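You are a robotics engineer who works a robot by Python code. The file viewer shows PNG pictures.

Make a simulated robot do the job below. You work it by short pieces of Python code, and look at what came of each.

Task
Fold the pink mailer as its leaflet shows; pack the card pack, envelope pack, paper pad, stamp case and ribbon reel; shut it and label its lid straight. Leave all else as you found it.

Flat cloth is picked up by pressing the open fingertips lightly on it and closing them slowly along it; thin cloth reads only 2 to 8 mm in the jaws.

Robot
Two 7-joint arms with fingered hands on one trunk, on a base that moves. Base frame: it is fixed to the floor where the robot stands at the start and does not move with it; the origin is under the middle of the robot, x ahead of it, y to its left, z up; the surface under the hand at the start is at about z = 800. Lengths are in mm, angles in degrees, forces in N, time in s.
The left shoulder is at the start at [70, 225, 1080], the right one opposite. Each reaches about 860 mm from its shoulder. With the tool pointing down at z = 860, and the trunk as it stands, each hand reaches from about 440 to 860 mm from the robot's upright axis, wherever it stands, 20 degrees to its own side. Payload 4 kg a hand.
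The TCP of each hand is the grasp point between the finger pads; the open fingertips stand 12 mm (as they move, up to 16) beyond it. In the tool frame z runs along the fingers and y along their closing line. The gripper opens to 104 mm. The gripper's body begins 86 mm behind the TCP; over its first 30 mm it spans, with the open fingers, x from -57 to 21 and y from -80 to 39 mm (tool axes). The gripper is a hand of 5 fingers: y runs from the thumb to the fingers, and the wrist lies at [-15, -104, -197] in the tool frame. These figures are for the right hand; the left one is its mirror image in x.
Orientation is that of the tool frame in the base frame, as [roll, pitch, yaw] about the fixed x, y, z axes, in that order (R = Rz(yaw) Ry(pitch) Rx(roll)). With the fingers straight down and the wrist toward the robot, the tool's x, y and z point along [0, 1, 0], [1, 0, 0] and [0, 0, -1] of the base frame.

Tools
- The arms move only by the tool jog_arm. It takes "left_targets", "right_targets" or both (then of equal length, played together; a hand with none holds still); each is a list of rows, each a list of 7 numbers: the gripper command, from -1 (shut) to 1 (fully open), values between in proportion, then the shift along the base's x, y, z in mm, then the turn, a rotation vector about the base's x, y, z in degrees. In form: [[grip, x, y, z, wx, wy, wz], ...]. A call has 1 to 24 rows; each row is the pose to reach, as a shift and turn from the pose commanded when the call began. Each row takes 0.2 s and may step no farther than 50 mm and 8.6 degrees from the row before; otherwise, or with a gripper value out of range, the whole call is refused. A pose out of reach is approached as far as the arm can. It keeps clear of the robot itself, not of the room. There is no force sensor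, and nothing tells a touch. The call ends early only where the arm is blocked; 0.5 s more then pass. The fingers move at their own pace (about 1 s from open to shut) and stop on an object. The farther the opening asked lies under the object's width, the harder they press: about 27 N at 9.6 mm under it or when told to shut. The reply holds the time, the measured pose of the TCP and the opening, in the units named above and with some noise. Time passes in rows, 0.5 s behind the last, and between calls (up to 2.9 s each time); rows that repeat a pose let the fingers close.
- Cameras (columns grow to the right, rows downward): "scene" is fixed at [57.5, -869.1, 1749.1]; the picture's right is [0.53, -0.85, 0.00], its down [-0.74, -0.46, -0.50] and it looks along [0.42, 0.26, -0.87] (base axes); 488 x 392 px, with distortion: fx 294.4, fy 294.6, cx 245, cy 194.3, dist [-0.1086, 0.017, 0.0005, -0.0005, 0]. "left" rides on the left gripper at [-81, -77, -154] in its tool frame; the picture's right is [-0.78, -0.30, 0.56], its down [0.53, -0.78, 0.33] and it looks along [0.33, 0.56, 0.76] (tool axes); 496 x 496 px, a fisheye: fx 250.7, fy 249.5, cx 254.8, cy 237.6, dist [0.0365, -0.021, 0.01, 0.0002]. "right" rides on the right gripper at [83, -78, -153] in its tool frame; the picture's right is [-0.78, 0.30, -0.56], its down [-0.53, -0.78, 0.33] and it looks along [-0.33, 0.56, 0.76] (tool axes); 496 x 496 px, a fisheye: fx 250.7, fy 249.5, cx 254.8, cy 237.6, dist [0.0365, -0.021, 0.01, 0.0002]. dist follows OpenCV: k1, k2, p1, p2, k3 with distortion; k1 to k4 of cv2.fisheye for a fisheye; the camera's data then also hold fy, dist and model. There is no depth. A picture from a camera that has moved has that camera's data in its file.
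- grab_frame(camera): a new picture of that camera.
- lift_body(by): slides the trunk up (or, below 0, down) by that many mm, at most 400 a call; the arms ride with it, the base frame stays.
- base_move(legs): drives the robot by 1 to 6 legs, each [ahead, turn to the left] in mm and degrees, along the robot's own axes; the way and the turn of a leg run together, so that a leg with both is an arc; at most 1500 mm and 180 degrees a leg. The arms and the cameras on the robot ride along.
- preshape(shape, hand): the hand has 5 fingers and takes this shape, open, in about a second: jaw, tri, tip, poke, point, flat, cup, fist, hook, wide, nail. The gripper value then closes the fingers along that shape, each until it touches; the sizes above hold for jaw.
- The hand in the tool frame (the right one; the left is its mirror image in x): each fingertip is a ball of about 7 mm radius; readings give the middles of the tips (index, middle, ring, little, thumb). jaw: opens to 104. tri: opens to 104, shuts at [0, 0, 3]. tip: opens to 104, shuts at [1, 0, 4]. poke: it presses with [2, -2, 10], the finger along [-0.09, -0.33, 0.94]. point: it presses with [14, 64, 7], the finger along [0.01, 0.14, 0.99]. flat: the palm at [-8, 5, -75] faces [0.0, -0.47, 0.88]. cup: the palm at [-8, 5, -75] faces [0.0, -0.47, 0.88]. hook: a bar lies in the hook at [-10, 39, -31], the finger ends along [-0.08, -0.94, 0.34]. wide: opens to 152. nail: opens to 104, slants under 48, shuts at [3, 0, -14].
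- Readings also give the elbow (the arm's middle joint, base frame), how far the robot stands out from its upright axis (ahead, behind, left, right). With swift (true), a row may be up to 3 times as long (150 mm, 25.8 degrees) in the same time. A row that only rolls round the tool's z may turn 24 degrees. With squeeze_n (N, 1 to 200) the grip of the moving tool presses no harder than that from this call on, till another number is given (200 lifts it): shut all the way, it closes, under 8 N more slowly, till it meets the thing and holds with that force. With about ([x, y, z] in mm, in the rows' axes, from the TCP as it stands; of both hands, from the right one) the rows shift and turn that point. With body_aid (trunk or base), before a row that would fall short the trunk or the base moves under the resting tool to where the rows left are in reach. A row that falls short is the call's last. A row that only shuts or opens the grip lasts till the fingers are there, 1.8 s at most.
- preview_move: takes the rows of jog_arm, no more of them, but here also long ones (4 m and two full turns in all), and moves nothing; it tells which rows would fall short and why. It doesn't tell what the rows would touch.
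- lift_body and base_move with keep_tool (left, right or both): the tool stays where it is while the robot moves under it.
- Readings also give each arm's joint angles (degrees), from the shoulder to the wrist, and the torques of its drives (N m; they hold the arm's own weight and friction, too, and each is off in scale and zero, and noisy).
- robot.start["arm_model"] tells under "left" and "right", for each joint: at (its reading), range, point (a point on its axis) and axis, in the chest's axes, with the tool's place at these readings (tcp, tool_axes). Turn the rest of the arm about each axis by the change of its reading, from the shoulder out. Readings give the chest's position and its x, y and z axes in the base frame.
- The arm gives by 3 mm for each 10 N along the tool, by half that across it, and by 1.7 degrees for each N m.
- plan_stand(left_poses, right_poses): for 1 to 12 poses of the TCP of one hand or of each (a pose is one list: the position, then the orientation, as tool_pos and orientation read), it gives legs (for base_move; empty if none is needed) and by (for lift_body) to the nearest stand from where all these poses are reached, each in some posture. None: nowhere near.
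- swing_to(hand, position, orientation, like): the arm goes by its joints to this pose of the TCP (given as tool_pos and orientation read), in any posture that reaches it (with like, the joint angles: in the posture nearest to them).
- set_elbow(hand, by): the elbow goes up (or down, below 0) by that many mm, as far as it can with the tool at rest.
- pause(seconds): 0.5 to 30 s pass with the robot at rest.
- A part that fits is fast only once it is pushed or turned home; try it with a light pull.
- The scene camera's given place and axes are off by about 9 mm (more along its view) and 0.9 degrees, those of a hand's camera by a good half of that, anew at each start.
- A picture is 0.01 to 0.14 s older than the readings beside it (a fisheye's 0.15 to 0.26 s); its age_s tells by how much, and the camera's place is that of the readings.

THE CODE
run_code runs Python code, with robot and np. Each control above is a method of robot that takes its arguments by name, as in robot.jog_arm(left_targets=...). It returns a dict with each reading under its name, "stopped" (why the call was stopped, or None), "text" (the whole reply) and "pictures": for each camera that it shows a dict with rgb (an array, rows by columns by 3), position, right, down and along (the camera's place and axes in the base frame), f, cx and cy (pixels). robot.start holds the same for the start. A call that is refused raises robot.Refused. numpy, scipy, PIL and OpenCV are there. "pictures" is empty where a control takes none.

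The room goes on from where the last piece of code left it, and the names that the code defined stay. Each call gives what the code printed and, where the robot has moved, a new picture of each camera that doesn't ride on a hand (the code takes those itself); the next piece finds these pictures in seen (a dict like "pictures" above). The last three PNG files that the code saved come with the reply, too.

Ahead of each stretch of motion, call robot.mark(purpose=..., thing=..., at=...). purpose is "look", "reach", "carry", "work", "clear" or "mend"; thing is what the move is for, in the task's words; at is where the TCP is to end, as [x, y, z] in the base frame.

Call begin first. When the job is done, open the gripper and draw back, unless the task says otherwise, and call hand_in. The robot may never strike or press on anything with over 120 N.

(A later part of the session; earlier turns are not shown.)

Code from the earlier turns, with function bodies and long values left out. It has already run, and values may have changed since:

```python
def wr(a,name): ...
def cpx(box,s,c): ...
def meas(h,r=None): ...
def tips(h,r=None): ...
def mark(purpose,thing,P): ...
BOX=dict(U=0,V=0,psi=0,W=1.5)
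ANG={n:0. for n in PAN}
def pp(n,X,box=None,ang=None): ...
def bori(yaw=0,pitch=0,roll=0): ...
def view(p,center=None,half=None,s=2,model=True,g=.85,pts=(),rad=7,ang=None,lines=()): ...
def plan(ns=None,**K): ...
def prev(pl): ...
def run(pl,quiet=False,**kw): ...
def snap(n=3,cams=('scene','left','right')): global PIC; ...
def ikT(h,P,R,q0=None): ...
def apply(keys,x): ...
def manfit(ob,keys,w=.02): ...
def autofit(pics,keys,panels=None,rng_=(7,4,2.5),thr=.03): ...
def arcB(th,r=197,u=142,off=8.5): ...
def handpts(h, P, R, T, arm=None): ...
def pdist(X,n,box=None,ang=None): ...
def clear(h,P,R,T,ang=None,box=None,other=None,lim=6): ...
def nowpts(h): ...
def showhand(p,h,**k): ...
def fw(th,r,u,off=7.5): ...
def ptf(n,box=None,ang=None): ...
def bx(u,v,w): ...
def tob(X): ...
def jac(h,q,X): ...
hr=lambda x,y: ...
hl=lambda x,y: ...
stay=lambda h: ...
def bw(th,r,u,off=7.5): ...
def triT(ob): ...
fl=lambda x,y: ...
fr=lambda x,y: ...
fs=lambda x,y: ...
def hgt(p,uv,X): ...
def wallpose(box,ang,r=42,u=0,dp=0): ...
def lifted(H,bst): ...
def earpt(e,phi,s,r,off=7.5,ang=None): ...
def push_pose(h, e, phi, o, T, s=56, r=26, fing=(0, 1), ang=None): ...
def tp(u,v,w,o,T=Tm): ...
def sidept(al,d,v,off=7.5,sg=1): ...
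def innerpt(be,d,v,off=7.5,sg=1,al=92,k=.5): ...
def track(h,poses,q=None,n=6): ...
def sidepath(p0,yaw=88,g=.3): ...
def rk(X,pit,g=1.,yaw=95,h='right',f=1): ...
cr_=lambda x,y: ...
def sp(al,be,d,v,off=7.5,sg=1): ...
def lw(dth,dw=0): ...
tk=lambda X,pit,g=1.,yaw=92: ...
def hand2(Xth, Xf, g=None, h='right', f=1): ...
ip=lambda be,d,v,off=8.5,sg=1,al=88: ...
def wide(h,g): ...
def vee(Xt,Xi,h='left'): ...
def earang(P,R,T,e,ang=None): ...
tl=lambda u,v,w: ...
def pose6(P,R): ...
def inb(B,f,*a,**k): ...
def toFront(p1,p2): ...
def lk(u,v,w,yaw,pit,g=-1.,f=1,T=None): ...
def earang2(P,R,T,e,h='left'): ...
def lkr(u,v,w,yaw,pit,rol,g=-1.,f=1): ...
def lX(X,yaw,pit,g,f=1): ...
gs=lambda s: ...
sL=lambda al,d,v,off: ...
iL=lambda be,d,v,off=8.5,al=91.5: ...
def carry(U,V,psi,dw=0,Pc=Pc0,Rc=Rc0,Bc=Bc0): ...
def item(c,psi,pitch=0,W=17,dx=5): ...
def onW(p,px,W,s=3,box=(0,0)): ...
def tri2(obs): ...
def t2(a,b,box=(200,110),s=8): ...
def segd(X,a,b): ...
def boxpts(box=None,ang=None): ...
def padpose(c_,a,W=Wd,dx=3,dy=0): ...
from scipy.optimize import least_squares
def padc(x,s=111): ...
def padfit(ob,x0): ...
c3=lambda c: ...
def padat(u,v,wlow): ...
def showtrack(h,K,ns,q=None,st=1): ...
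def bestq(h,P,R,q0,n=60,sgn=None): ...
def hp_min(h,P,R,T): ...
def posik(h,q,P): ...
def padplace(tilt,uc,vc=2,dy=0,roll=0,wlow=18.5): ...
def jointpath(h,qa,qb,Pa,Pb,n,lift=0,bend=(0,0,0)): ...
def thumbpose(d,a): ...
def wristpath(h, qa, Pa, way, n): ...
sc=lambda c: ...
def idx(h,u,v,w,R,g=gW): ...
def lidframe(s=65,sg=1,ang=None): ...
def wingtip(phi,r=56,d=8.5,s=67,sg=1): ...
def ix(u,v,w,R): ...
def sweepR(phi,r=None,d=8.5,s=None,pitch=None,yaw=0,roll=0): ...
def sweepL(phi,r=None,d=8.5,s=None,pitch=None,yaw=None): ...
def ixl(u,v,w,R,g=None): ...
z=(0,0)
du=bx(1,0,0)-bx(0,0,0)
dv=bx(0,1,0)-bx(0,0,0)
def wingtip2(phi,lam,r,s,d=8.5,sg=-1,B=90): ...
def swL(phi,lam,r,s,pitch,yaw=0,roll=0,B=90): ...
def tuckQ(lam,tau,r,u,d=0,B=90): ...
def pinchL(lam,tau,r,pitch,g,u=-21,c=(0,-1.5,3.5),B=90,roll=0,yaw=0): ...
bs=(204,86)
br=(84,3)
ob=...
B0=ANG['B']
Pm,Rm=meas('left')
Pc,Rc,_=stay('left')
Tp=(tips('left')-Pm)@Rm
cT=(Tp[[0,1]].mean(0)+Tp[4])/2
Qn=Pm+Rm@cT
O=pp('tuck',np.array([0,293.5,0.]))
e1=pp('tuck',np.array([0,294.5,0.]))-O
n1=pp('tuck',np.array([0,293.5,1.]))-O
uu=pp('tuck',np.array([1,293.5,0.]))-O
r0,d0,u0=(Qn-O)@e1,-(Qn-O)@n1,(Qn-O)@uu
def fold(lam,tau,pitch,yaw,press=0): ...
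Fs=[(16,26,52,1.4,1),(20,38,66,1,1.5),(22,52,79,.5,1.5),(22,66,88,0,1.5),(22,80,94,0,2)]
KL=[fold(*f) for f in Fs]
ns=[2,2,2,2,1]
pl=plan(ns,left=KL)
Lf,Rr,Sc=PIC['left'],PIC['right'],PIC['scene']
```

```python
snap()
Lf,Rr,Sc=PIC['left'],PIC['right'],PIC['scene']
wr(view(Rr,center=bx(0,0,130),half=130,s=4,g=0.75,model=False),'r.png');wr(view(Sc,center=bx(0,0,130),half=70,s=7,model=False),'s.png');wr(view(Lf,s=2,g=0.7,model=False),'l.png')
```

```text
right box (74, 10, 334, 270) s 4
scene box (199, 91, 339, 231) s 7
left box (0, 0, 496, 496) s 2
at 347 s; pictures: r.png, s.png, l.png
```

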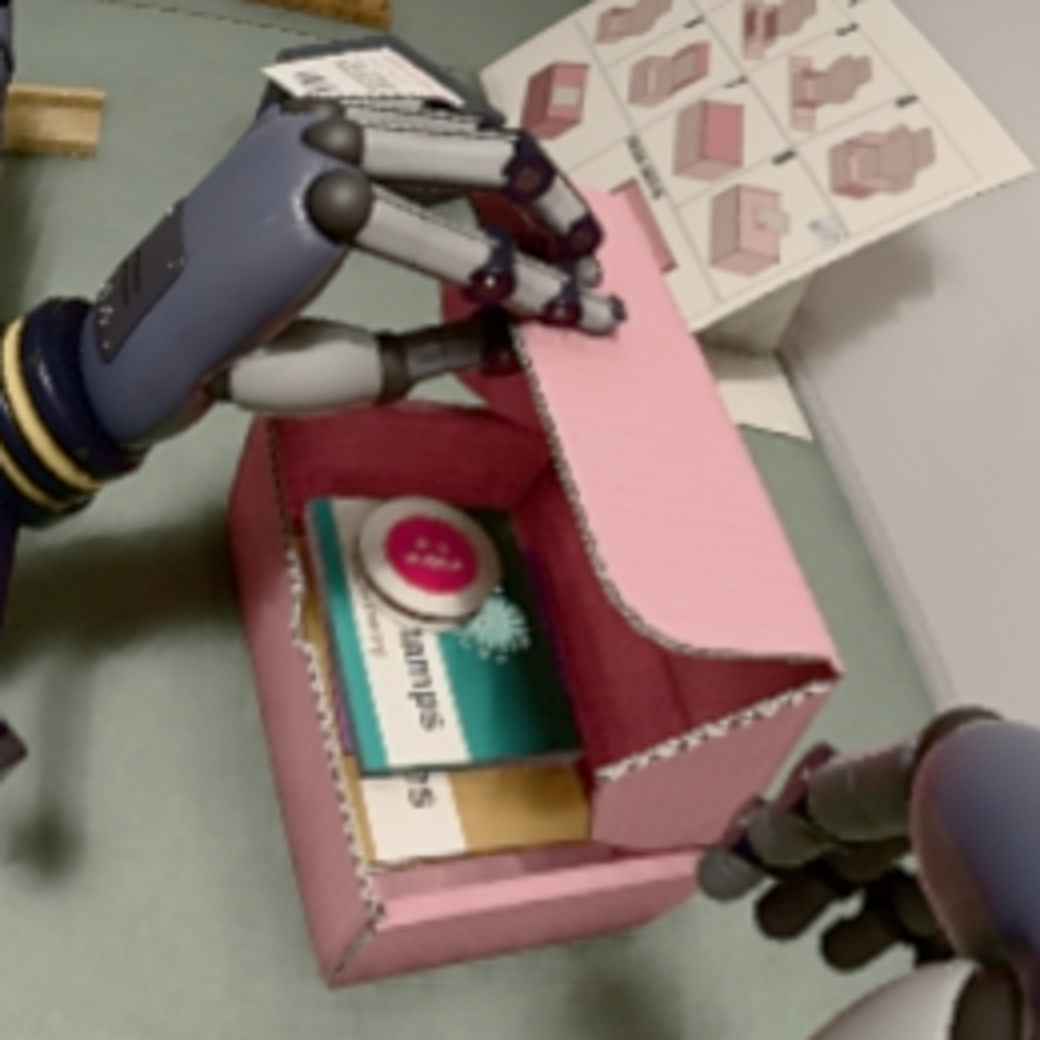

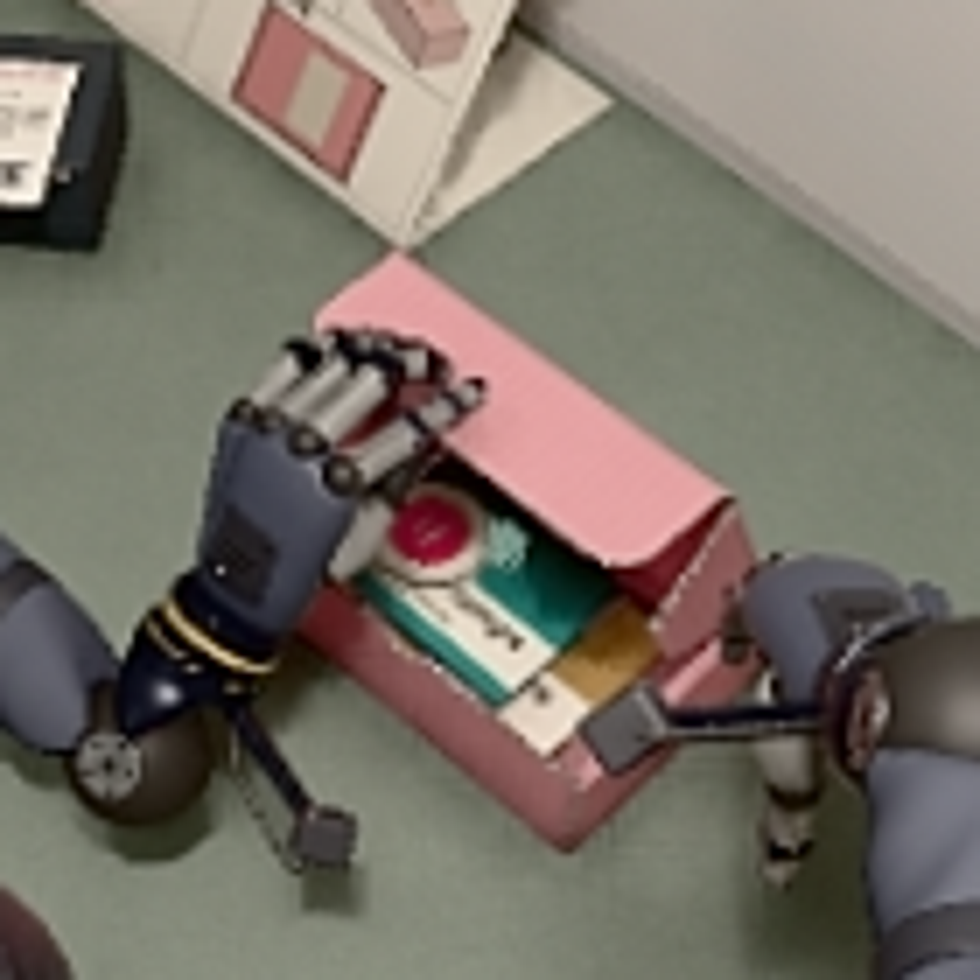

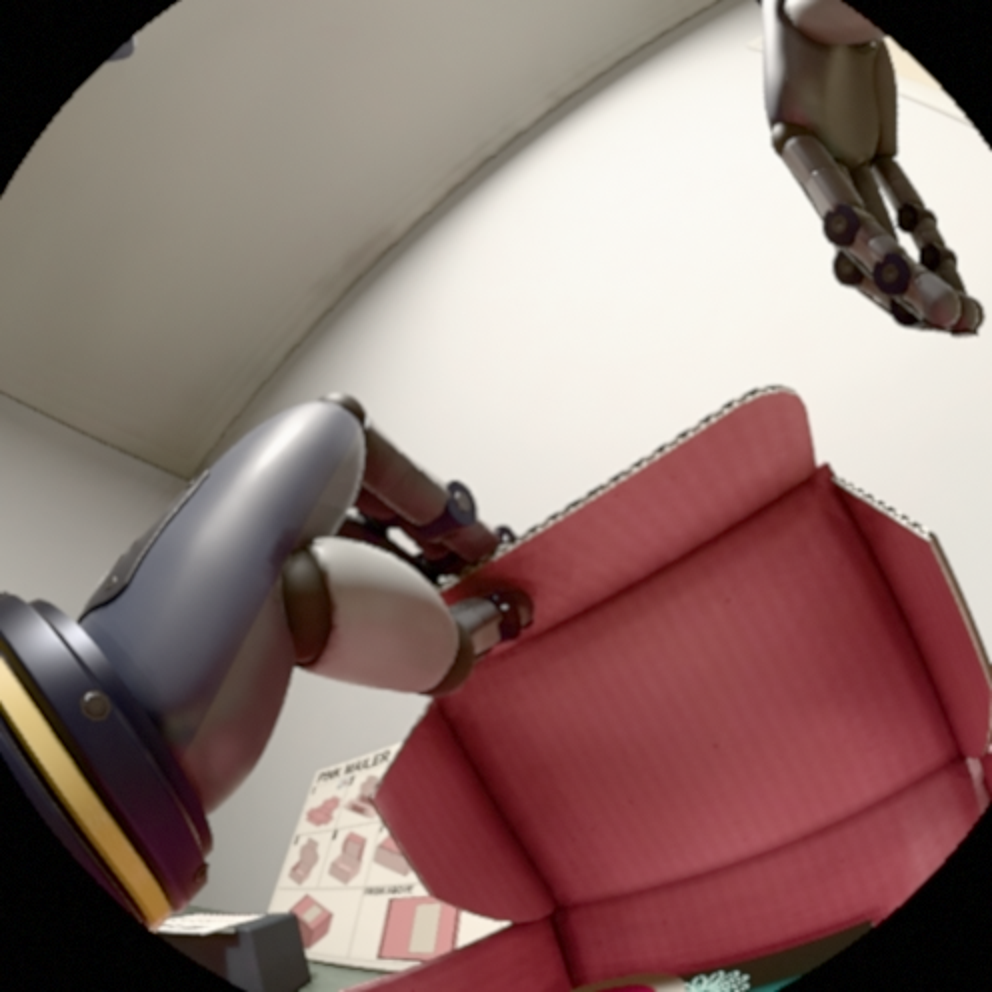

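```python
bs=(199,91); br=(74,10)
ANG.update(tuck=66,lid=28); BOX['V']+=12
ob=[(Rr,'lid',[105,293.5,0],cpx(br,4,(843,670))),(Lf,'lid',[105,293.5,0],cpx(z,2,(828,464))),(Sc,'lid',[105,293.5,0],cpx(bs,7,(734,497))),(Sc,'lid',[-102,293.5,0],cpx(bs,7,(400,250))),
    (Rr,'wR',[171.5,264,0],cpx(br,4,(598,773))),(Rr,'wR',[171.5,214,0],cpx(br,4,(590,838))),(Lf,'wR',[171.5,264,0],cpx(z,2,(932,535))),
    (Lf,'wL',[-171.5,264,0],cpx(z,2,(374,797))),(Lf,'wL',[-171.5,214,0],cpx(z,2,(432,897))),
    (Rr,'tuck',[95,358,0],cpx(br,4,(652,635))),(Lf,'tuck',[95,358,0],cpx(z,2,(787,388))),(Sc,'tuck',[95,358,0],cpx(bs,7,(628,567))),(Sc,'tuck',[-95,358,0],cpx(bs,7,(313,325))),
    (Rr,'F',[112.5,-149,0],cpx(br,4,(378,915))),(Rr,'F',[-112.5,-149,0],cpx(br,4,(270,420))),(Sc,'F',[112.5,-149,0],cpx(bs,7,(577,788))),
    (Rr,'base',[115.5,-75,0],cpx(br,4,(330,987))),(Sc,'base',[115.5,-75,0],cpx(bs,7,(568,855))),(Rr,'B',[-105,149,0],cpx(br,4,(0,0))) ,(Lf,'B',[-105,149,0],cpx(z,2,(560,910))),(Rr,'base',[115.5,75,0],cpx(br,4,(645,922))),(Rr,'base',[-115.5,-75,0],cpx(br,4,(228,515))),(Lf,'B',[105,149,0],cpx(z,2,(965,757)))]
ob.pop(18)
manfit(ob,['U','V','psi','B','lid','wR','wL','tuck'])
wr(view(Lf,s=2,g=0.75),'l.png');wr(view(Rr,center=bx(0,0,130),half=130,s=4,g=0.75),'r.png')
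def tuckframe():
    O=pp('tuck',np.array([0,293.5,0.])); return O,pp('tuck',np.array([1,293.5,0.]))-O,pp('tuck',np.array([0,294.5,0.]))-O,pp('tuck',np.array([0,293.5,1.]))-O
O,uu,e1,n1=tuckframe()
print(np.round([[(t-O)@uu,(t-O)@e1,(t-O)@n1] for t in tips('left')],1))
```

```text
{'U': 454.7, 'V': 302.9, 'psi': 2.4, 'B': 84.0, 'lid': 31.0, 'wR': 89.1, 'wL': 89.3, 'tuck': 63.4} [ 0.6  1.6  0.3  0.4  0.4 -0.4 -0.3 -0.4  1.7  1.4  1.2 -1.2  0.   1.1 -0.7 -1.1  0.2 -2.2 -1.9  0.6  1.  -2.2 -0.3 -0.3  0.1  0.2 -0.2  0.  -0.9 -5.9  0.1
 -1.2 -0.5  0.  -0.3 -0.3 -0.7 -1.8  0.1  0.1  0.3 -1.9 -1.9 -2. ]
left box (0, 0, 496, 496) s 2
right box (81, 12, 341, 272) s 4
[[-12.9  44.7  -7.8]
 [-30.5  47.3  -8.4]
 [-47.4  48.2  -8.5]
 [-63.2  61.4 -13.6]
 [-19.5  45.6   3.9]]
at 347 s; pictures: l.png, r.png
```

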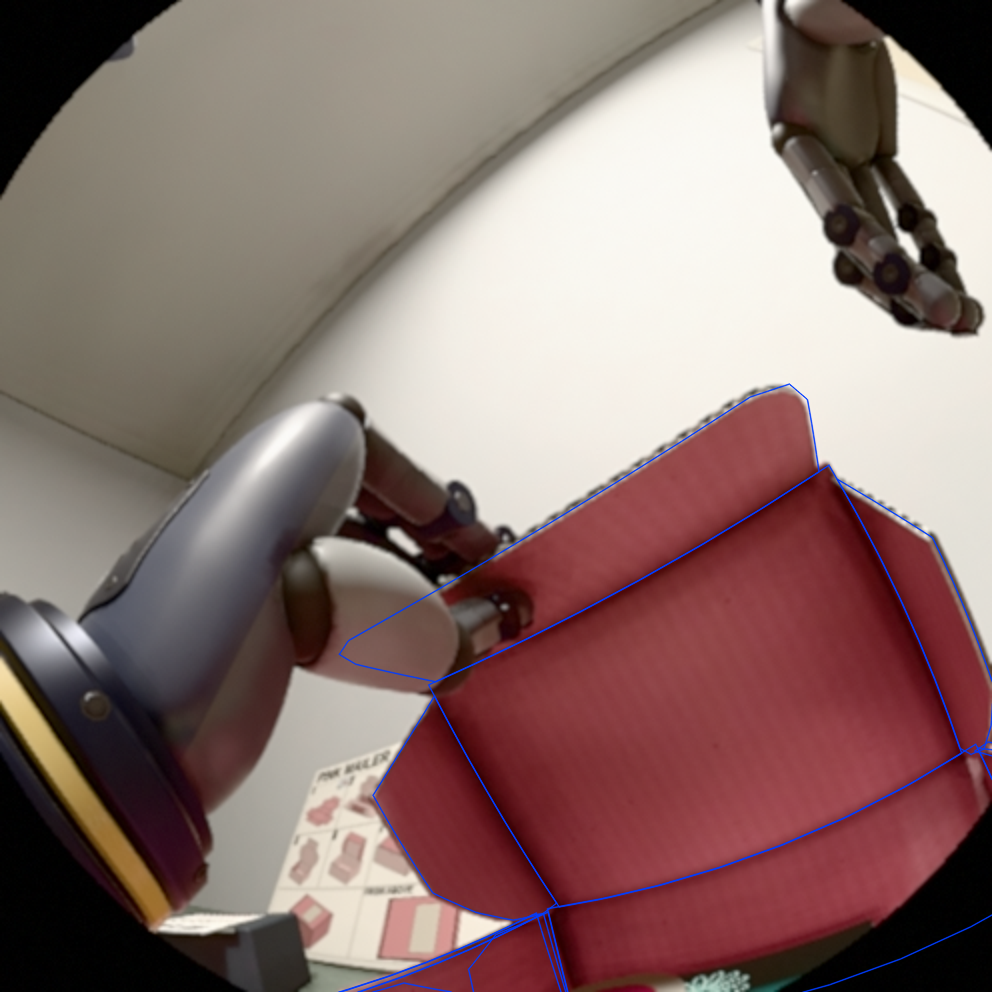

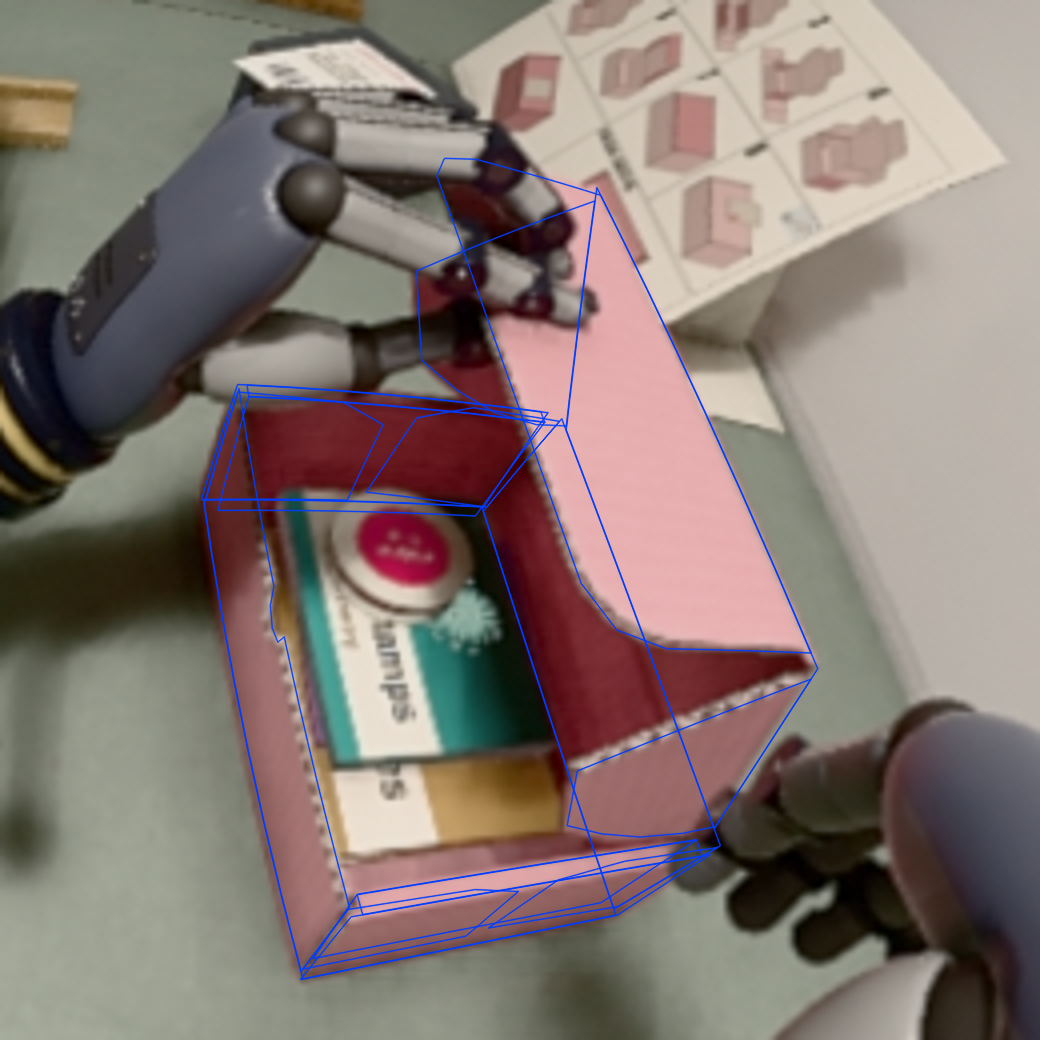

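```python
def fingL(lam,tau,r,pitch,S,u=-21.5,d=8.5,B=None,yaw=0):
    B=ANG['B'] if B is None else B
    g=gs(S); T=wide('left',g); R=bori(yaw,pitch); Q,a=tuckQ(lam,tau,r,u,d,B=B)
    return Q-R@T[[0,1]].mean(0),R,g
def backR(lam,psi,S,ui=-22,wi=62,B=None,gap=0,dT=8.5,roll=0):
    B=ANG['B'] if B is None else B
    a=dict(ANG); a.update(lid=lam,B=B); g=gs(S); T=wide('right',g)
    I=pp('B',np.array([ui,74+wi,-8.5-gap]),ang=a)
    O=pp('lid',np.array([0,149,0.]),ang=a); nn=O-pp('lid',np.array([0,149,1.]),ang=a)
    f=lambda p:((I+bori(psi,p[0],roll)@(T[4]-T[0]))-O)@nn-dT
    p=least_squares(f,[-20]).x[0]; R=bori(psi,p,roll)
    return I-R@T[0],R,g,p
for psi in (35,50,62):
  for S in (110,135):
    for lam in (58,66,74,96):
        P,R,g,p=backR(lam,psi,S); a=dict(ANG); a.update(lid=lam,tuck=90); T=wide('right',g)
        q=ikT('right',P,R); 
        print(psi,S,lam,round(p),np.round(tob(P+R@T[4])),{k:v for k,v in clear('right',P,R,T,ang=a,lim=4).items()})
showtrack('right',[backR(60,50,120)[:3]],[8])
```

```text
35 110 58 -39 [ 31.  23. 132.] {'B:f0': 0.8, 'lid:th': 0.7}
35 110 66 -33 [ 35.  17. 123.] {'B:f0': 0.8, 'lid:th': 0.7}
35 110 74 -27 [ 39.  12. 113.] {'B:f0': 0.8, 'lid:th': 0.7, 'lid:f0': 2.9}
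35 110 96 -11 [45.  4. 84.] {'B:f0': 0.1, 'lid:th': 0.7, 'lid:f0': 0.1}
35 135 58 -38 [ 43.   6. 146.] {'B:f0': 0.8, 'lid:th': 0.7, 'lid:f0': 2.9}
35 135 66 -32 [ 48.  -1. 133.] {'B:f0': 0.8, 'lid:th': 0.7, 'lid:f0': 1.8}
35 135 74 -26 [ 52.  -7. 121.] {'B:f0': 0.6, 'lid:th': 0.7, 'lid:f0': 0.6}
35 135 96 -9 [ 59. -17.  84.] {'B:f0': -2.3, 'lid:th': 0.7, 'lid:f0': -2.3}
50 110 58 -33 [ 52.  35. 123.] {'B:f0': 0.8, 'lid:th': 0.7, 'lid:f0': 2.8}
50 110 66 -28 [ 56.  31. 114.] {'B:f0': 0.8, 'lid:th': 0.7, 'lid:f0': 2.0}
50 110 74 -23 [ 59.  29. 106.] {'B:f0': 0.8, 'lid:th': 0.7, 'lid:f0': 1.3}
50 110 96 -11 [64. 24. 84.] {'B:f0': -0.4, 'lid:th': 0.7, 'lid:f0': -0.4}
50 135 58 -32 [ 69.  20. 134.] {'B:f0': 0.8, 'lid:th': 0.7, 'lid:f0': 1.0}
50 135 66 -27 [ 74.  16. 123.] {'B:f0': 0.2, 'lid:th': 0.7, 'lid:f0': 0.2}
50 135 74 -22 [ 78.  13. 113.] {'B:f0': -0.5, 'lid:th': 0.7, 'lid:f0': -0.5}
50 135 96 -9 [84.  8. 84.] {'B:f0': -2.3, 'lid:th': 0.7, 'lid:f0': -2.3}
62 110 58 -27 [ 67.  48. 112.] {'B:f0': 0.8, 'lid:th': 0.7, 'lid:f0': 0.9}
62 110 66 -23 [ 70.  47. 106.] {'B:f0': 0.4, 'lid:th': 0.7, 'lid:f0': 0.4}
62 110 74 -19 [72. 46. 99.] {'B:f0': -0.0, 'lid:th': 0.7, 'lid:f0': 0.1}
62 110 96 -11 [76. 44. 84.] {'B:f0': -0.9, 'lid:th': 0.7, 'lid:f0': -0.8}
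62 135 58 -26 [ 88.  37. 121.] {'B:f0': -0.5, 'lid:th': 0.7, 'lid:f0': -0.5}
62 135 66 -22 [ 91.  35. 112.] {'B:f0': -1.0, 'lid:th': 0.7, 'lid:f0': -0.9}
62 135 74 -18 [ 94.  34. 104.] {'B:f0': -1.3, 'lid:th': 0.8, 'lid:f0': -1.3}
62 135 96 -9 [98. 32. 84.] {'B:f0': -2.2, 'lid:th': 0.7, 'lid:f0': -2.2, 'wR:th': 3.1}
0 [637. 249. 195.] [ 106.   76. -119.  120.   89.  -43.   -4.] 0.1 [918. -30. 470.]
1 [614. 265. 181.] [ 105.   67. -119.  117.   87.  -43.    2.] 0.3 [898.  16. 479.]
2 [587. 284. 165.] [ 103.   57. -120.  111.   87.  -45.    6.] 0.0 [867.  65. 485.]
3 [558. 304. 147.] [ 100.   46. -119.  103.   89.  -47.    7.] 0.0 [826. 109. 485.]
4 [530. 324. 130.] [  98.   37. -119.   94.   93.  -50.    6.] 0.0 [782. 144. 478.]
5 [505. 342. 115.] [  95.   28. -118.   84.   97.  -54.    3.] 0.0 [738. 168. 466.]
6 [485. 356. 103.] [  92.   21. -117.   75.   99.  -57.    0.] 0.0 [701. 182. 453.]
7 [472. 365.  95.] [  90.   17. -117.   68.  101.  -60.   -2.] 0.3 [676. 189. 443.]
at 347 s; pictures: none, as the robot has not moved
```

```python
Pc,Rc,_=stay('left'); Pm,Rm=meas('left')
A=[(32,60,46,92,40),(37,61,45,89,60),(45,62,44,84,60)]
KL=[fingL(*t) for t in A]
for t,(P,R,g) in zip(A,KL):
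    a=dict(ANG); a.update(lid=t[0],tuck=t[1]); print(np.round(tob(P)),clear('left',P,R,wide('left',g),ang=a,other=nowpts('right'),lim=20))
print(np.round(tob(Pc)))
for t in [(60,66,42,72,60),(66,85,40,62,60),(66,101,38,55,60),(73,99,38,52,60)]:
    P,R,g=fingL(*t); a=dict(ANG); a.update(lid=t[0],tuck=t[1]); print(t,np.round(tob(P)),clear('left',P,R,wide('left',g),ang=a,lim=20),np.round(tob(pp('tuck',np.array([0,363.5,0.]),ang=a))))
pl=plan([2,2,2],left=KL)
print(prev(pl)['text'][:60])
```

```text
[-19. -30. 197.] {'tuck:f2': 1.3, 'tuck:f3': 0.7, 'tuck:f0': 0.7, 'tuck:f1': 0.8, 'hands': (145, 'f0')}
[-19. -42. 177.] {'tuck:f2': 1.9, 'tuck:f3': 2.6, 'tuck:f0': 0.8, 'tuck:f1': 0.7, 'hands': (149, 'f0')}
[-19. -61. 159.] {'tuck:f2': 2.8, 'tuck:f3': 7.0, 'tuck:f0': 0.8, 'tuck:f1': 0.7, 'hands': (154, 'f0')}
[-21. -27. 212.]
(60, 66, 42, 72, 60) [-19. -89. 120.] {'F:th': 17.2, 'tuck:f2': 4.2, 'tuck:f3': 15.3, 'tuck:f0': 0.9, 'tuck:f1': 0.6} [  0. -96. 125.]
(66, 85, 40, 62, 60) [-19. -91.  95.] {'F:th': 20.0, 'tuck:f2': 4.6, 'tuck:f3': 19.5, 'tuck:f0': 1.0, 'tuck:f1': 0.5} [ -0. -83.  90.]
(66, 101, 38, 55, 60) [-19. -84.  92.] {'F:th': 16.7, 'tuck:f2': 4.1, 'tuck:f3': 18.6, 'tuck:f0': 1.0, 'tuck:f1': 0.5} [ -0. -66.  82.]
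(73, 99, 38, 52, 60) [-19. -90.  76.] {'F:f2': 16.9, 'F:f0': 14.4, 'F:f1': 14.2, 'tuck:f2': 3.8, 'tuck:f3': 17.6, 'tuck:f0': 0.9, 'tuck:f1': 0.6} [ -0. -68.  64.]
6 rows: every row is in reach
left fingertips at the last pose, as now bent (base frame): [[554.0, -611.0, 958.0], [556.0, -592.0, 960.0], [558.0, -577.0, 960.0], [550.0, -559.0, 968.0], [553.0, -604.0, 948.0]]
every row is in reach
left fingertips at the last pose, as n
at 347 s; pictures: scene
```

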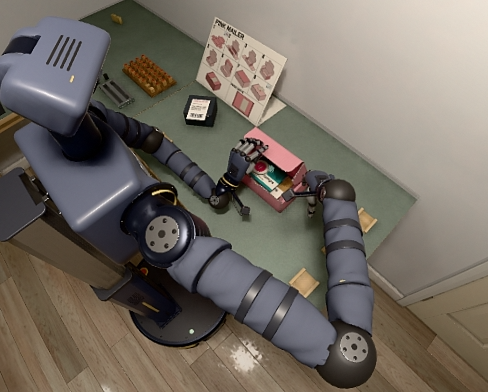

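```python
mark('work','lid of the pink mailer',KL[-1][0])
r=run(pl)
snap(); snap()
Lf,Rr,Sc=PIC['left'],PIC['right'],PIC['scene']
ANG.update(lid=45,tuck=62)
wr(view(Lf,s=2,g=0.7),'l.png');wr(view(Rr,center=bx(0,0,110),half=130,s=4,g=0.75),'r.png');wr(view(Sc,center=bx(0,0,110),half=70,s=7),'s.png')
O,uu,e1,n1=tuckframe()
print(np.round([[(t-O)@uu,(t-O)@e1,(t-O)@n1] for t in tips('left')],1))
```

```text
left P [440.  239.8 159.2] err [ 1.7 -1.4  0.6] [ 0.5 -0.1 -0.2] gap 49.8 q [ 26.   6. -92.  85. -95. -94. 101.] tq [5.84, -4.86, 1.85, 6.26, -0.3, 0.22, -0.34] elb [133.   5. 156.]
right P [653.3 239.2 206.8] err [-0.3  2.   1.8] [-0.1  0.1 -0.2] gap 86.0 q [ 108.   82. -118.  122.   92.  -43.   -9.] tq [8.14, -3.01, 6.48, 0.34, 0.02, 0.73, 0.01] elb [927. -60. 462.]
left box (0, 0, 496, 496) s 2
right box (75, 20, 335, 280) s 4
scene box (201, 93, 341, 233) s 7
[[-12.3  43.5 -12.4]
 [-26.8  44.4 -14. ]
 [-45.1  48.3 -12.2]
 [-59.2  59.1 -17. ]
 [-17.   63.1  48.8]]
at 349 s; pictures: scene, l.png, r.png, s.png
```

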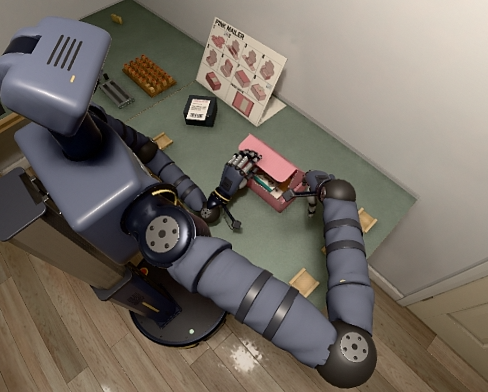

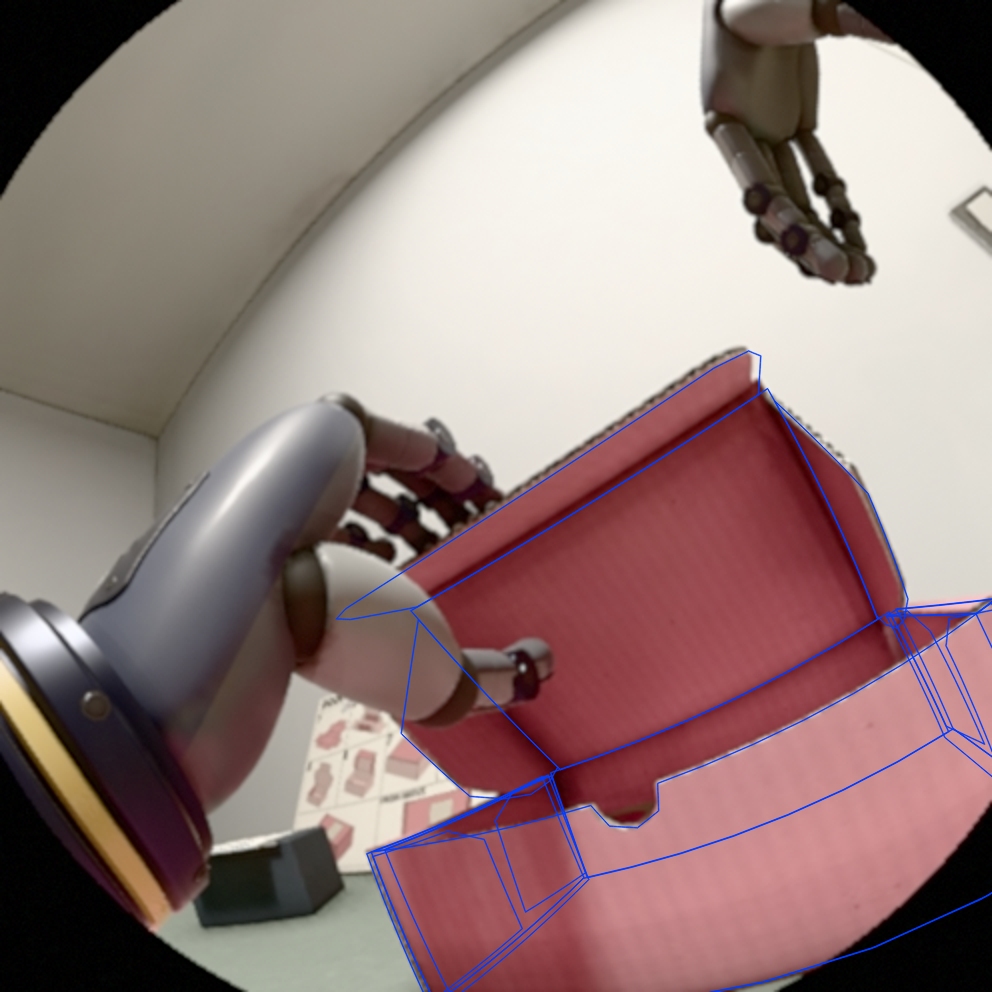

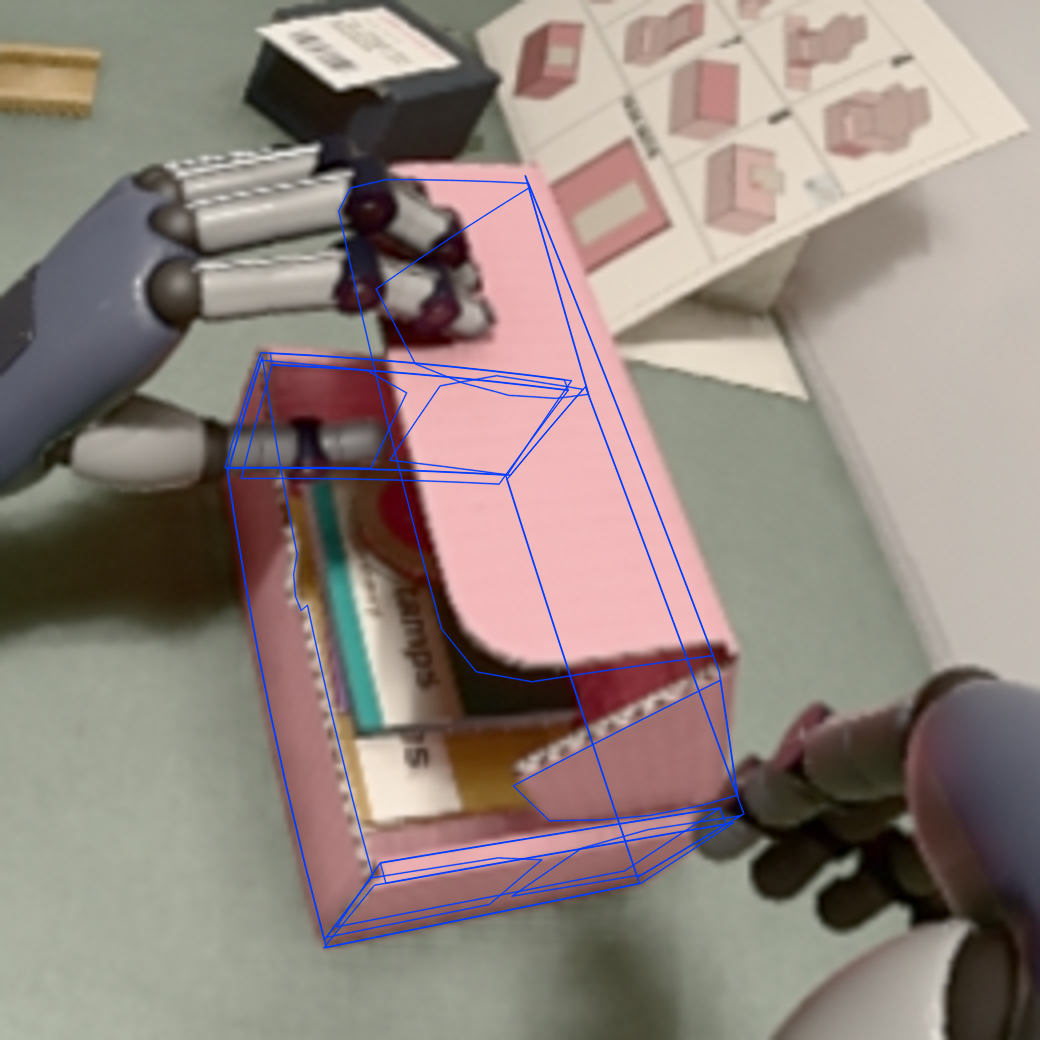

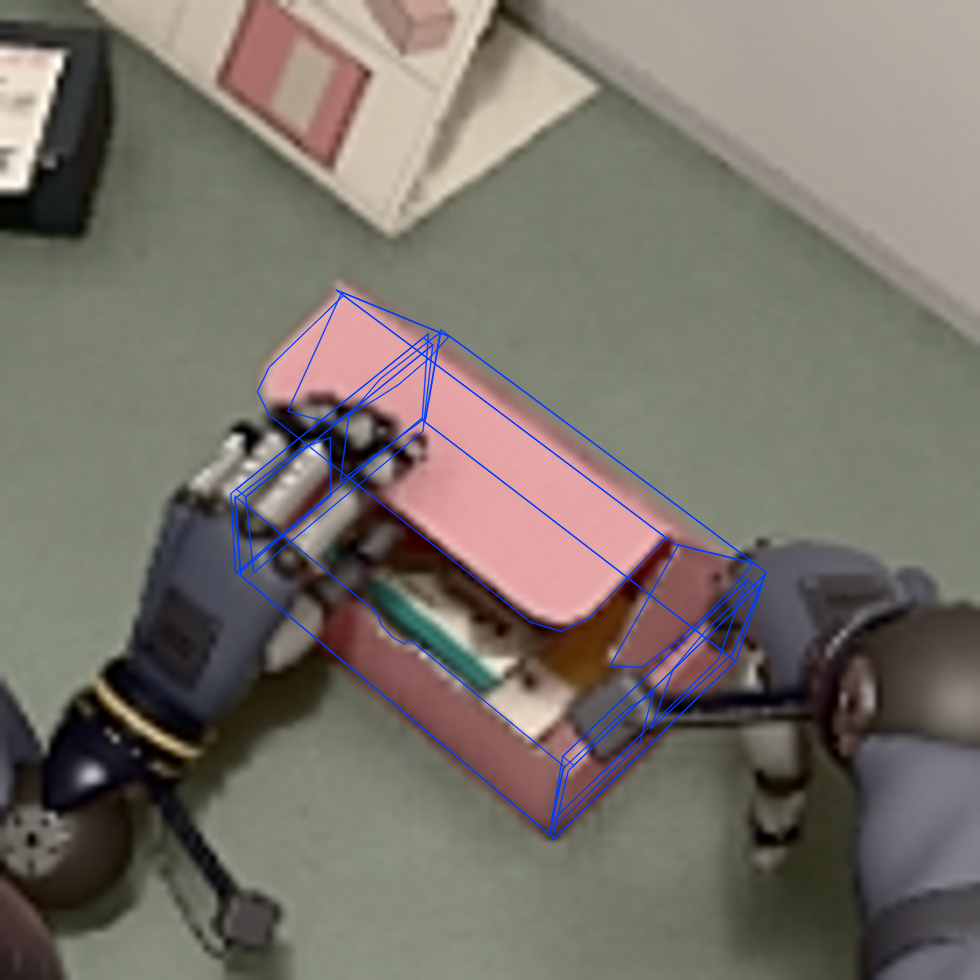

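```python
br=(75,20)
ob=[(Rr,'lid',[105,293.5,0],cpx(br,4,(738,655))),(Lf,'lid',[105,293.5,0],cpx(z,2,(760,381))),(Rr,'lid',[-102,293.5,0],cpx(br,4,(537,162))),
    (Rr,'wR',[171.5,264,0],cpx(br,4,(516,770))),(Lf,'wR',[171.5,264,0],cpx(z,2,(853,468))),(Rr,'tuck',[95,358,0],cpx(br,4,(495,652))),(Lf,'tuck',[95,358,0],cpx(z,2,(738,349)))]
manfit(ob,['lid','tuck','wR'])
wr(view(Lf,center=bx(108,30,85),half=50,s=9,g=0.7,model=False),'l.png');wr(view(Lf,center=bx(-108,30,85),half=55,s=9,g=0.6,model=False),'l2.png');wr(view(Rr,center=bx(108,30,90),half=50,s=9,g=0.75,model=False),'r.png')
```

```text
{'lid': 41.9, 'tuck': 64.2, 'wR': 88.8} [ 2.2  1.8  1.1  2.5  2.7  2.8  3.6  1.5  1.7  5.1  3.   1.6  1.2 -0.9]
left box (395, 248, 495, 348) s 9
left box (198, 332, 308, 442) s 9
right box (188, 170, 288, 270) s 9
at 349 s; pictures: l.png, l2.png, r.png
```

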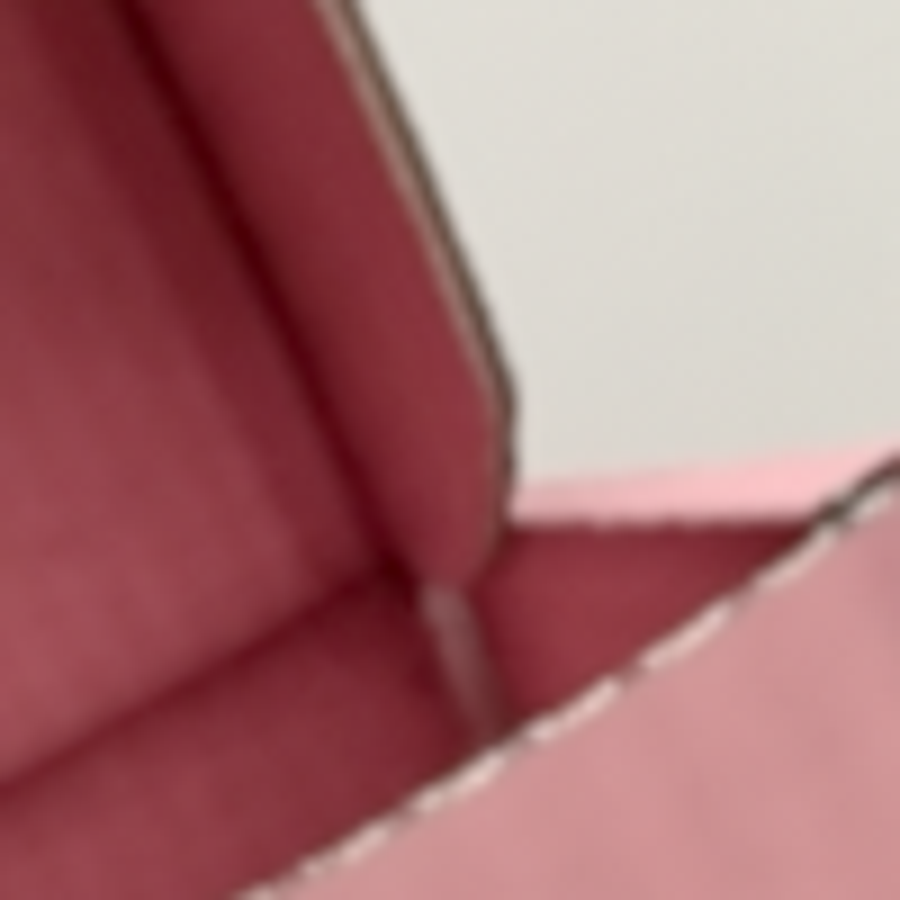

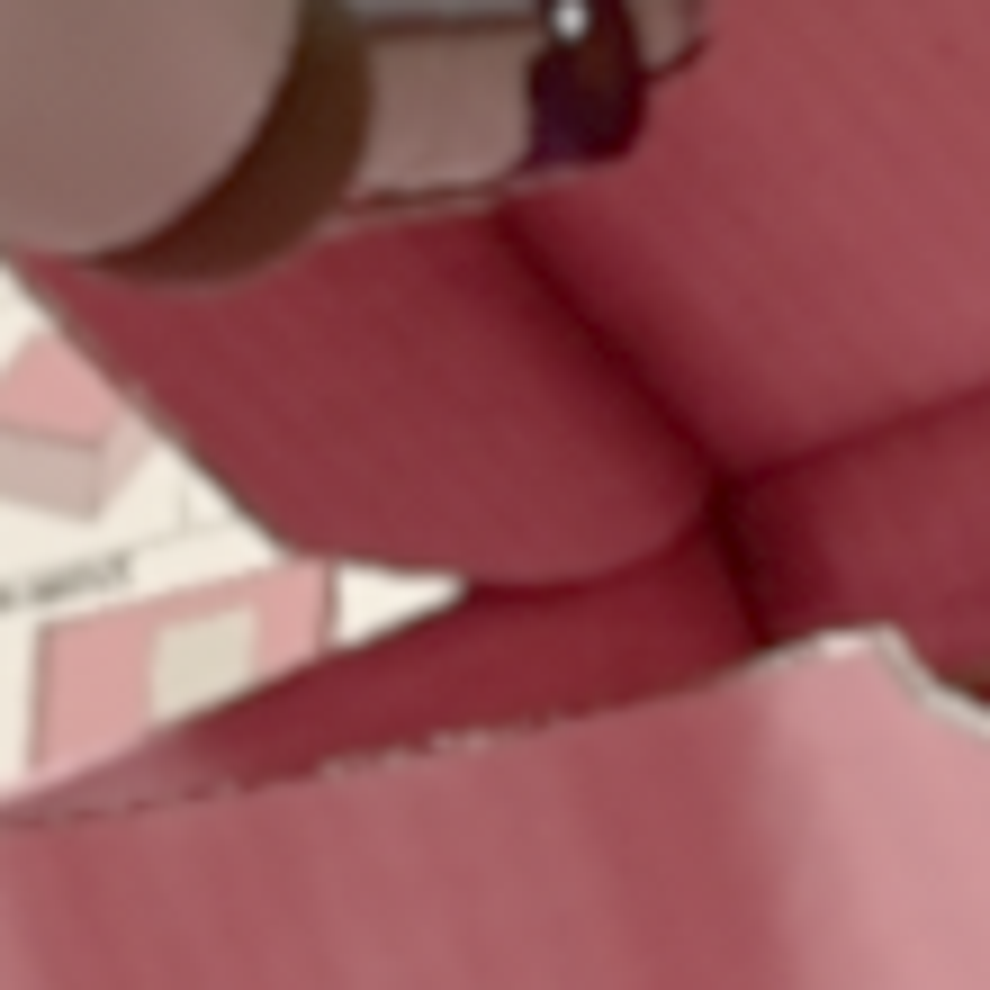

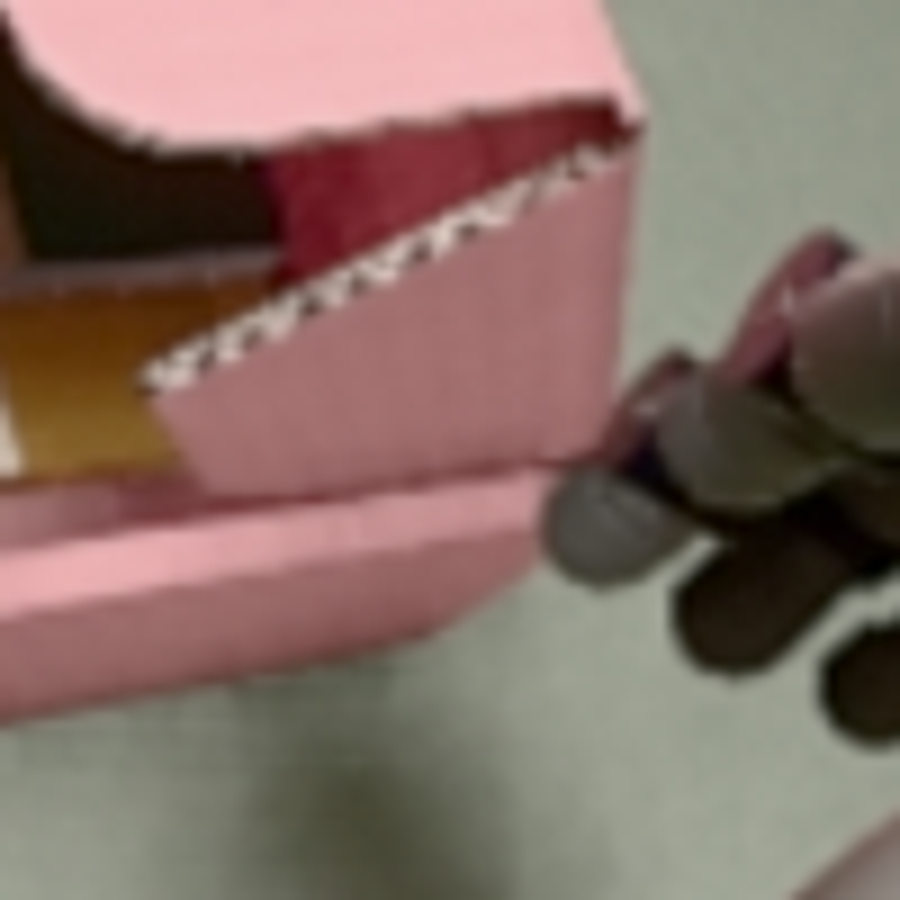

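```python
Pm,Rm=meas('left'); Pc,Rc,_=stay('left'); print(np.round((tips('left')-Pm)@Rm,1),np.round(wide('left',gs(60)),1))
A=[(51,64,43,79,60),(58,66,42,74,60),(63,67,42,71,60),(63,67,42,71,60)]
KL=[fingL(*t,d=6.5) for t in A]
Pb,Rb,gB,pB=backR(60,50,120,gap=4,dT=14); print(np.round(tob(Pb)),pB)
KR=[(bx(168,15,222),bori(47,-10),gB),(bx(80,72,185),bori(49,-24),gB),(Pb+np.array([0,0,28.])+6*dv+4*du,Rb,gB),(Pb,Rb,gB)]
ns=[3,3,3,2]
pl=plan(ns,left=KL,right=KR)
print(prev(pl)['text'][:60])
lams=np.interp(np.arange(1,12),[0,3,6,9,11],[42,49,56,61,61])
for lam,(P,R,g),(P2,R2,g2) in zip(lams,pl['left'],pl['right']):
    a=dict(ANG); a.update(lid=lam-3,tuck=66); T1,T2=wide('left',g),wide('right',g2)
    print(np.round(tob(P)),np.round(tob(P2)),clear('right',P2,R2,T2,ang=a,other=handpts('left',P,R,T1),lim=20))
showtrack('right',KR,ns,st=2)
```

```text
[[ -5.1  33.1   5. ]
 [  9.4  34.4   3.6]
 [ 27.7  31.6   0.3]
 [ 41.7  33.2 -11.5]
 [ -0.3 -31.1   3.6]] [[ -6.   29.7   3.6]
 [ 11.   29.7   4. ]
 [ 27.4  30.7   0. ]
 [ 42.4  30.5 -15.1]
 [ -0.  -30.3   2.6]]
[19. 66. 96.] -33.310298861547835
11 rows: every row is in reach
left fingertips at the last pose, as now bent (base frame): [[535.0, -606.0, 936.0], [539.0, -589.0, 937.0], [538.0, -573.0, 937.0], [531.0, -556.0, 944.0], [516.0, -596.0, 878.0]]
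right fingertips at the last pose, as now bent (base frame): [[697.0, -639.0, 867.0], [708.0, -653.0, 867.0], [720.0, -665.0, 870.0], [735.0, -671.0, 883.0], [634.0, -695.0, 923.0]]
every row is in reach
left fingertips at the last pose, as n
[-19. -64. 154.] [190. -49. 211.] {'hands': (153, 'f0')}
[-19. -68. 148.] [181. -15. 218.] {'hands': (158, 'f0')}
[-19. -73. 141.] [168.  15. 222.] {'hands': (166, 'f0')}
[-19. -77. 135.] [144.  40. 216.] {'hands': (168, 'f0')}
[-19. -81. 129.] [110.  62. 201.] {'hands': (169, 'f0')}
[-19. -84. 123.] [ 80.  72. 185.] {'hands': (168, 'f0')}
[-19. -87. 117.] [ 56.  73. 166.] {'hands': (150, 'th')}
[-19. -90. 112.] [ 34.  73. 144.] {'hands': (136, 'th')}
[-19. -91. 109.] [ 23.  72. 124.] {'B:f0': 14.2, 'lid:f0': 14.2, 'hands': (127, 'th')}
[-19. -91. 109.] [ 20.  69. 108.] {'B:f0': 6.6, 'B:f1': 19.2, 'lid:th': 14.4, 'lid:f0': 6.7, 'lid:f1': 19.3, 'hands': (122, 'th')}
[-19. -91. 109.] [19. 66. 96.] {'B:f0': 4.8, 'B:f1': 17.4, 'lid:th': 3.8, 'lid:f0': 5.8, 'lid:f1': 19.3, 'hands': (118, 'th')}
0 [646. 262. 211.] [ 108.   75. -117.  118.   94.  -45.   -8.] 0.3 [917. -29. 473.]
2 [622. 325. 222.] [ 107.   59. -116.  102.  101.  -51.   -9.] 0.0 [873.  54. 498.]
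4 [562. 369. 201.] [ 103.   39. -116.   86.  104.  -57.   -7.] 0.0 [792. 133. 504.]
6 [507. 378. 166.] [  99.   24. -117.   74.  106.  -61.   -5.] 0.3 [717. 175. 489.]
8 [475. 376. 124.] [  94.   15. -118.   65.  106.  -64.   -5.] 0.1 [666. 191. 462.]
10 [471. 370.  96.] [  91.   14. -119.   65.  105.  -61.   -4.] 0.0 [661. 192. 447.]
at 349 s; pictures: scene
```

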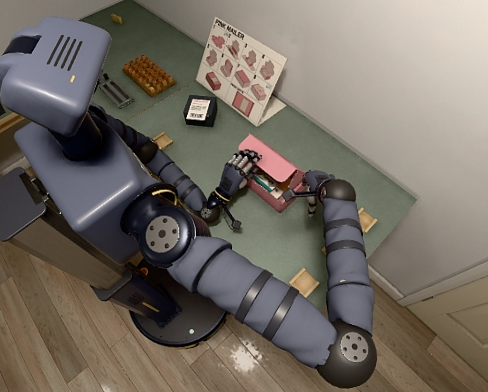

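```python
pl=plan(ns[:3],left=KL[:3],right=KR[:3])
mark('work','lid of the pink mailer',KL[2][0])
r=run(pl)
snap(); snap()
Lf,Rr,Sc=PIC['left'],PIC['right'],PIC['scene']
ANG.update(lid=61,tuck=67)
wr(view(Lf,s=2,g=0.7),'l.png');wr(view(Rr,s=2,g=0.75),'r.png');wr(view(Sc,center=bx(0,0,110),half=70,s=7),'s.png')
O,uu,e1,n1=tuckframe()
print(np.round([[(t-O)@uu,(t-O)@e1,(t-O)@n1] for t in tips('left')],1))
```

```text
left P [439.8 208.3 109.9] err [ 0.2 -2.8  0.6] [ 0.5  0.  -0.2] gap 44.1 q [ 20.   7. -93.  88. -88. -93.  98.] tq [5.34, -4.88, 2.19, 6.54, -0.45, 0.19, -0.31] elb [131. -26. 140.]
right P [475.2 377.  126.7] err [0.4 1.  2.2] [ 0.1 -0.1 -0. ] gap 105.0 q [  93.   16. -116.   66.  104.  -64.   -5.] tq [18.54, -0.17, 5.63, -1.76, 0.07, 0.01, -0.1] elb [667. 189. 460.]
left box (0, 0, 496, 496) s 2
right box (0, 0, 496, 496) s 2
scene box (201, 93, 341, 233) s 7
[[-13.1  48.4  -5.3]
 [-30.   48.6  -5.2]
 [-45.7  51.1  -8.8]
 [-60.6  55.8 -19.1]
 [-18.6  96.   33.3]]
at 351 s; pictures: scene, l.png, r.png, s.png
```

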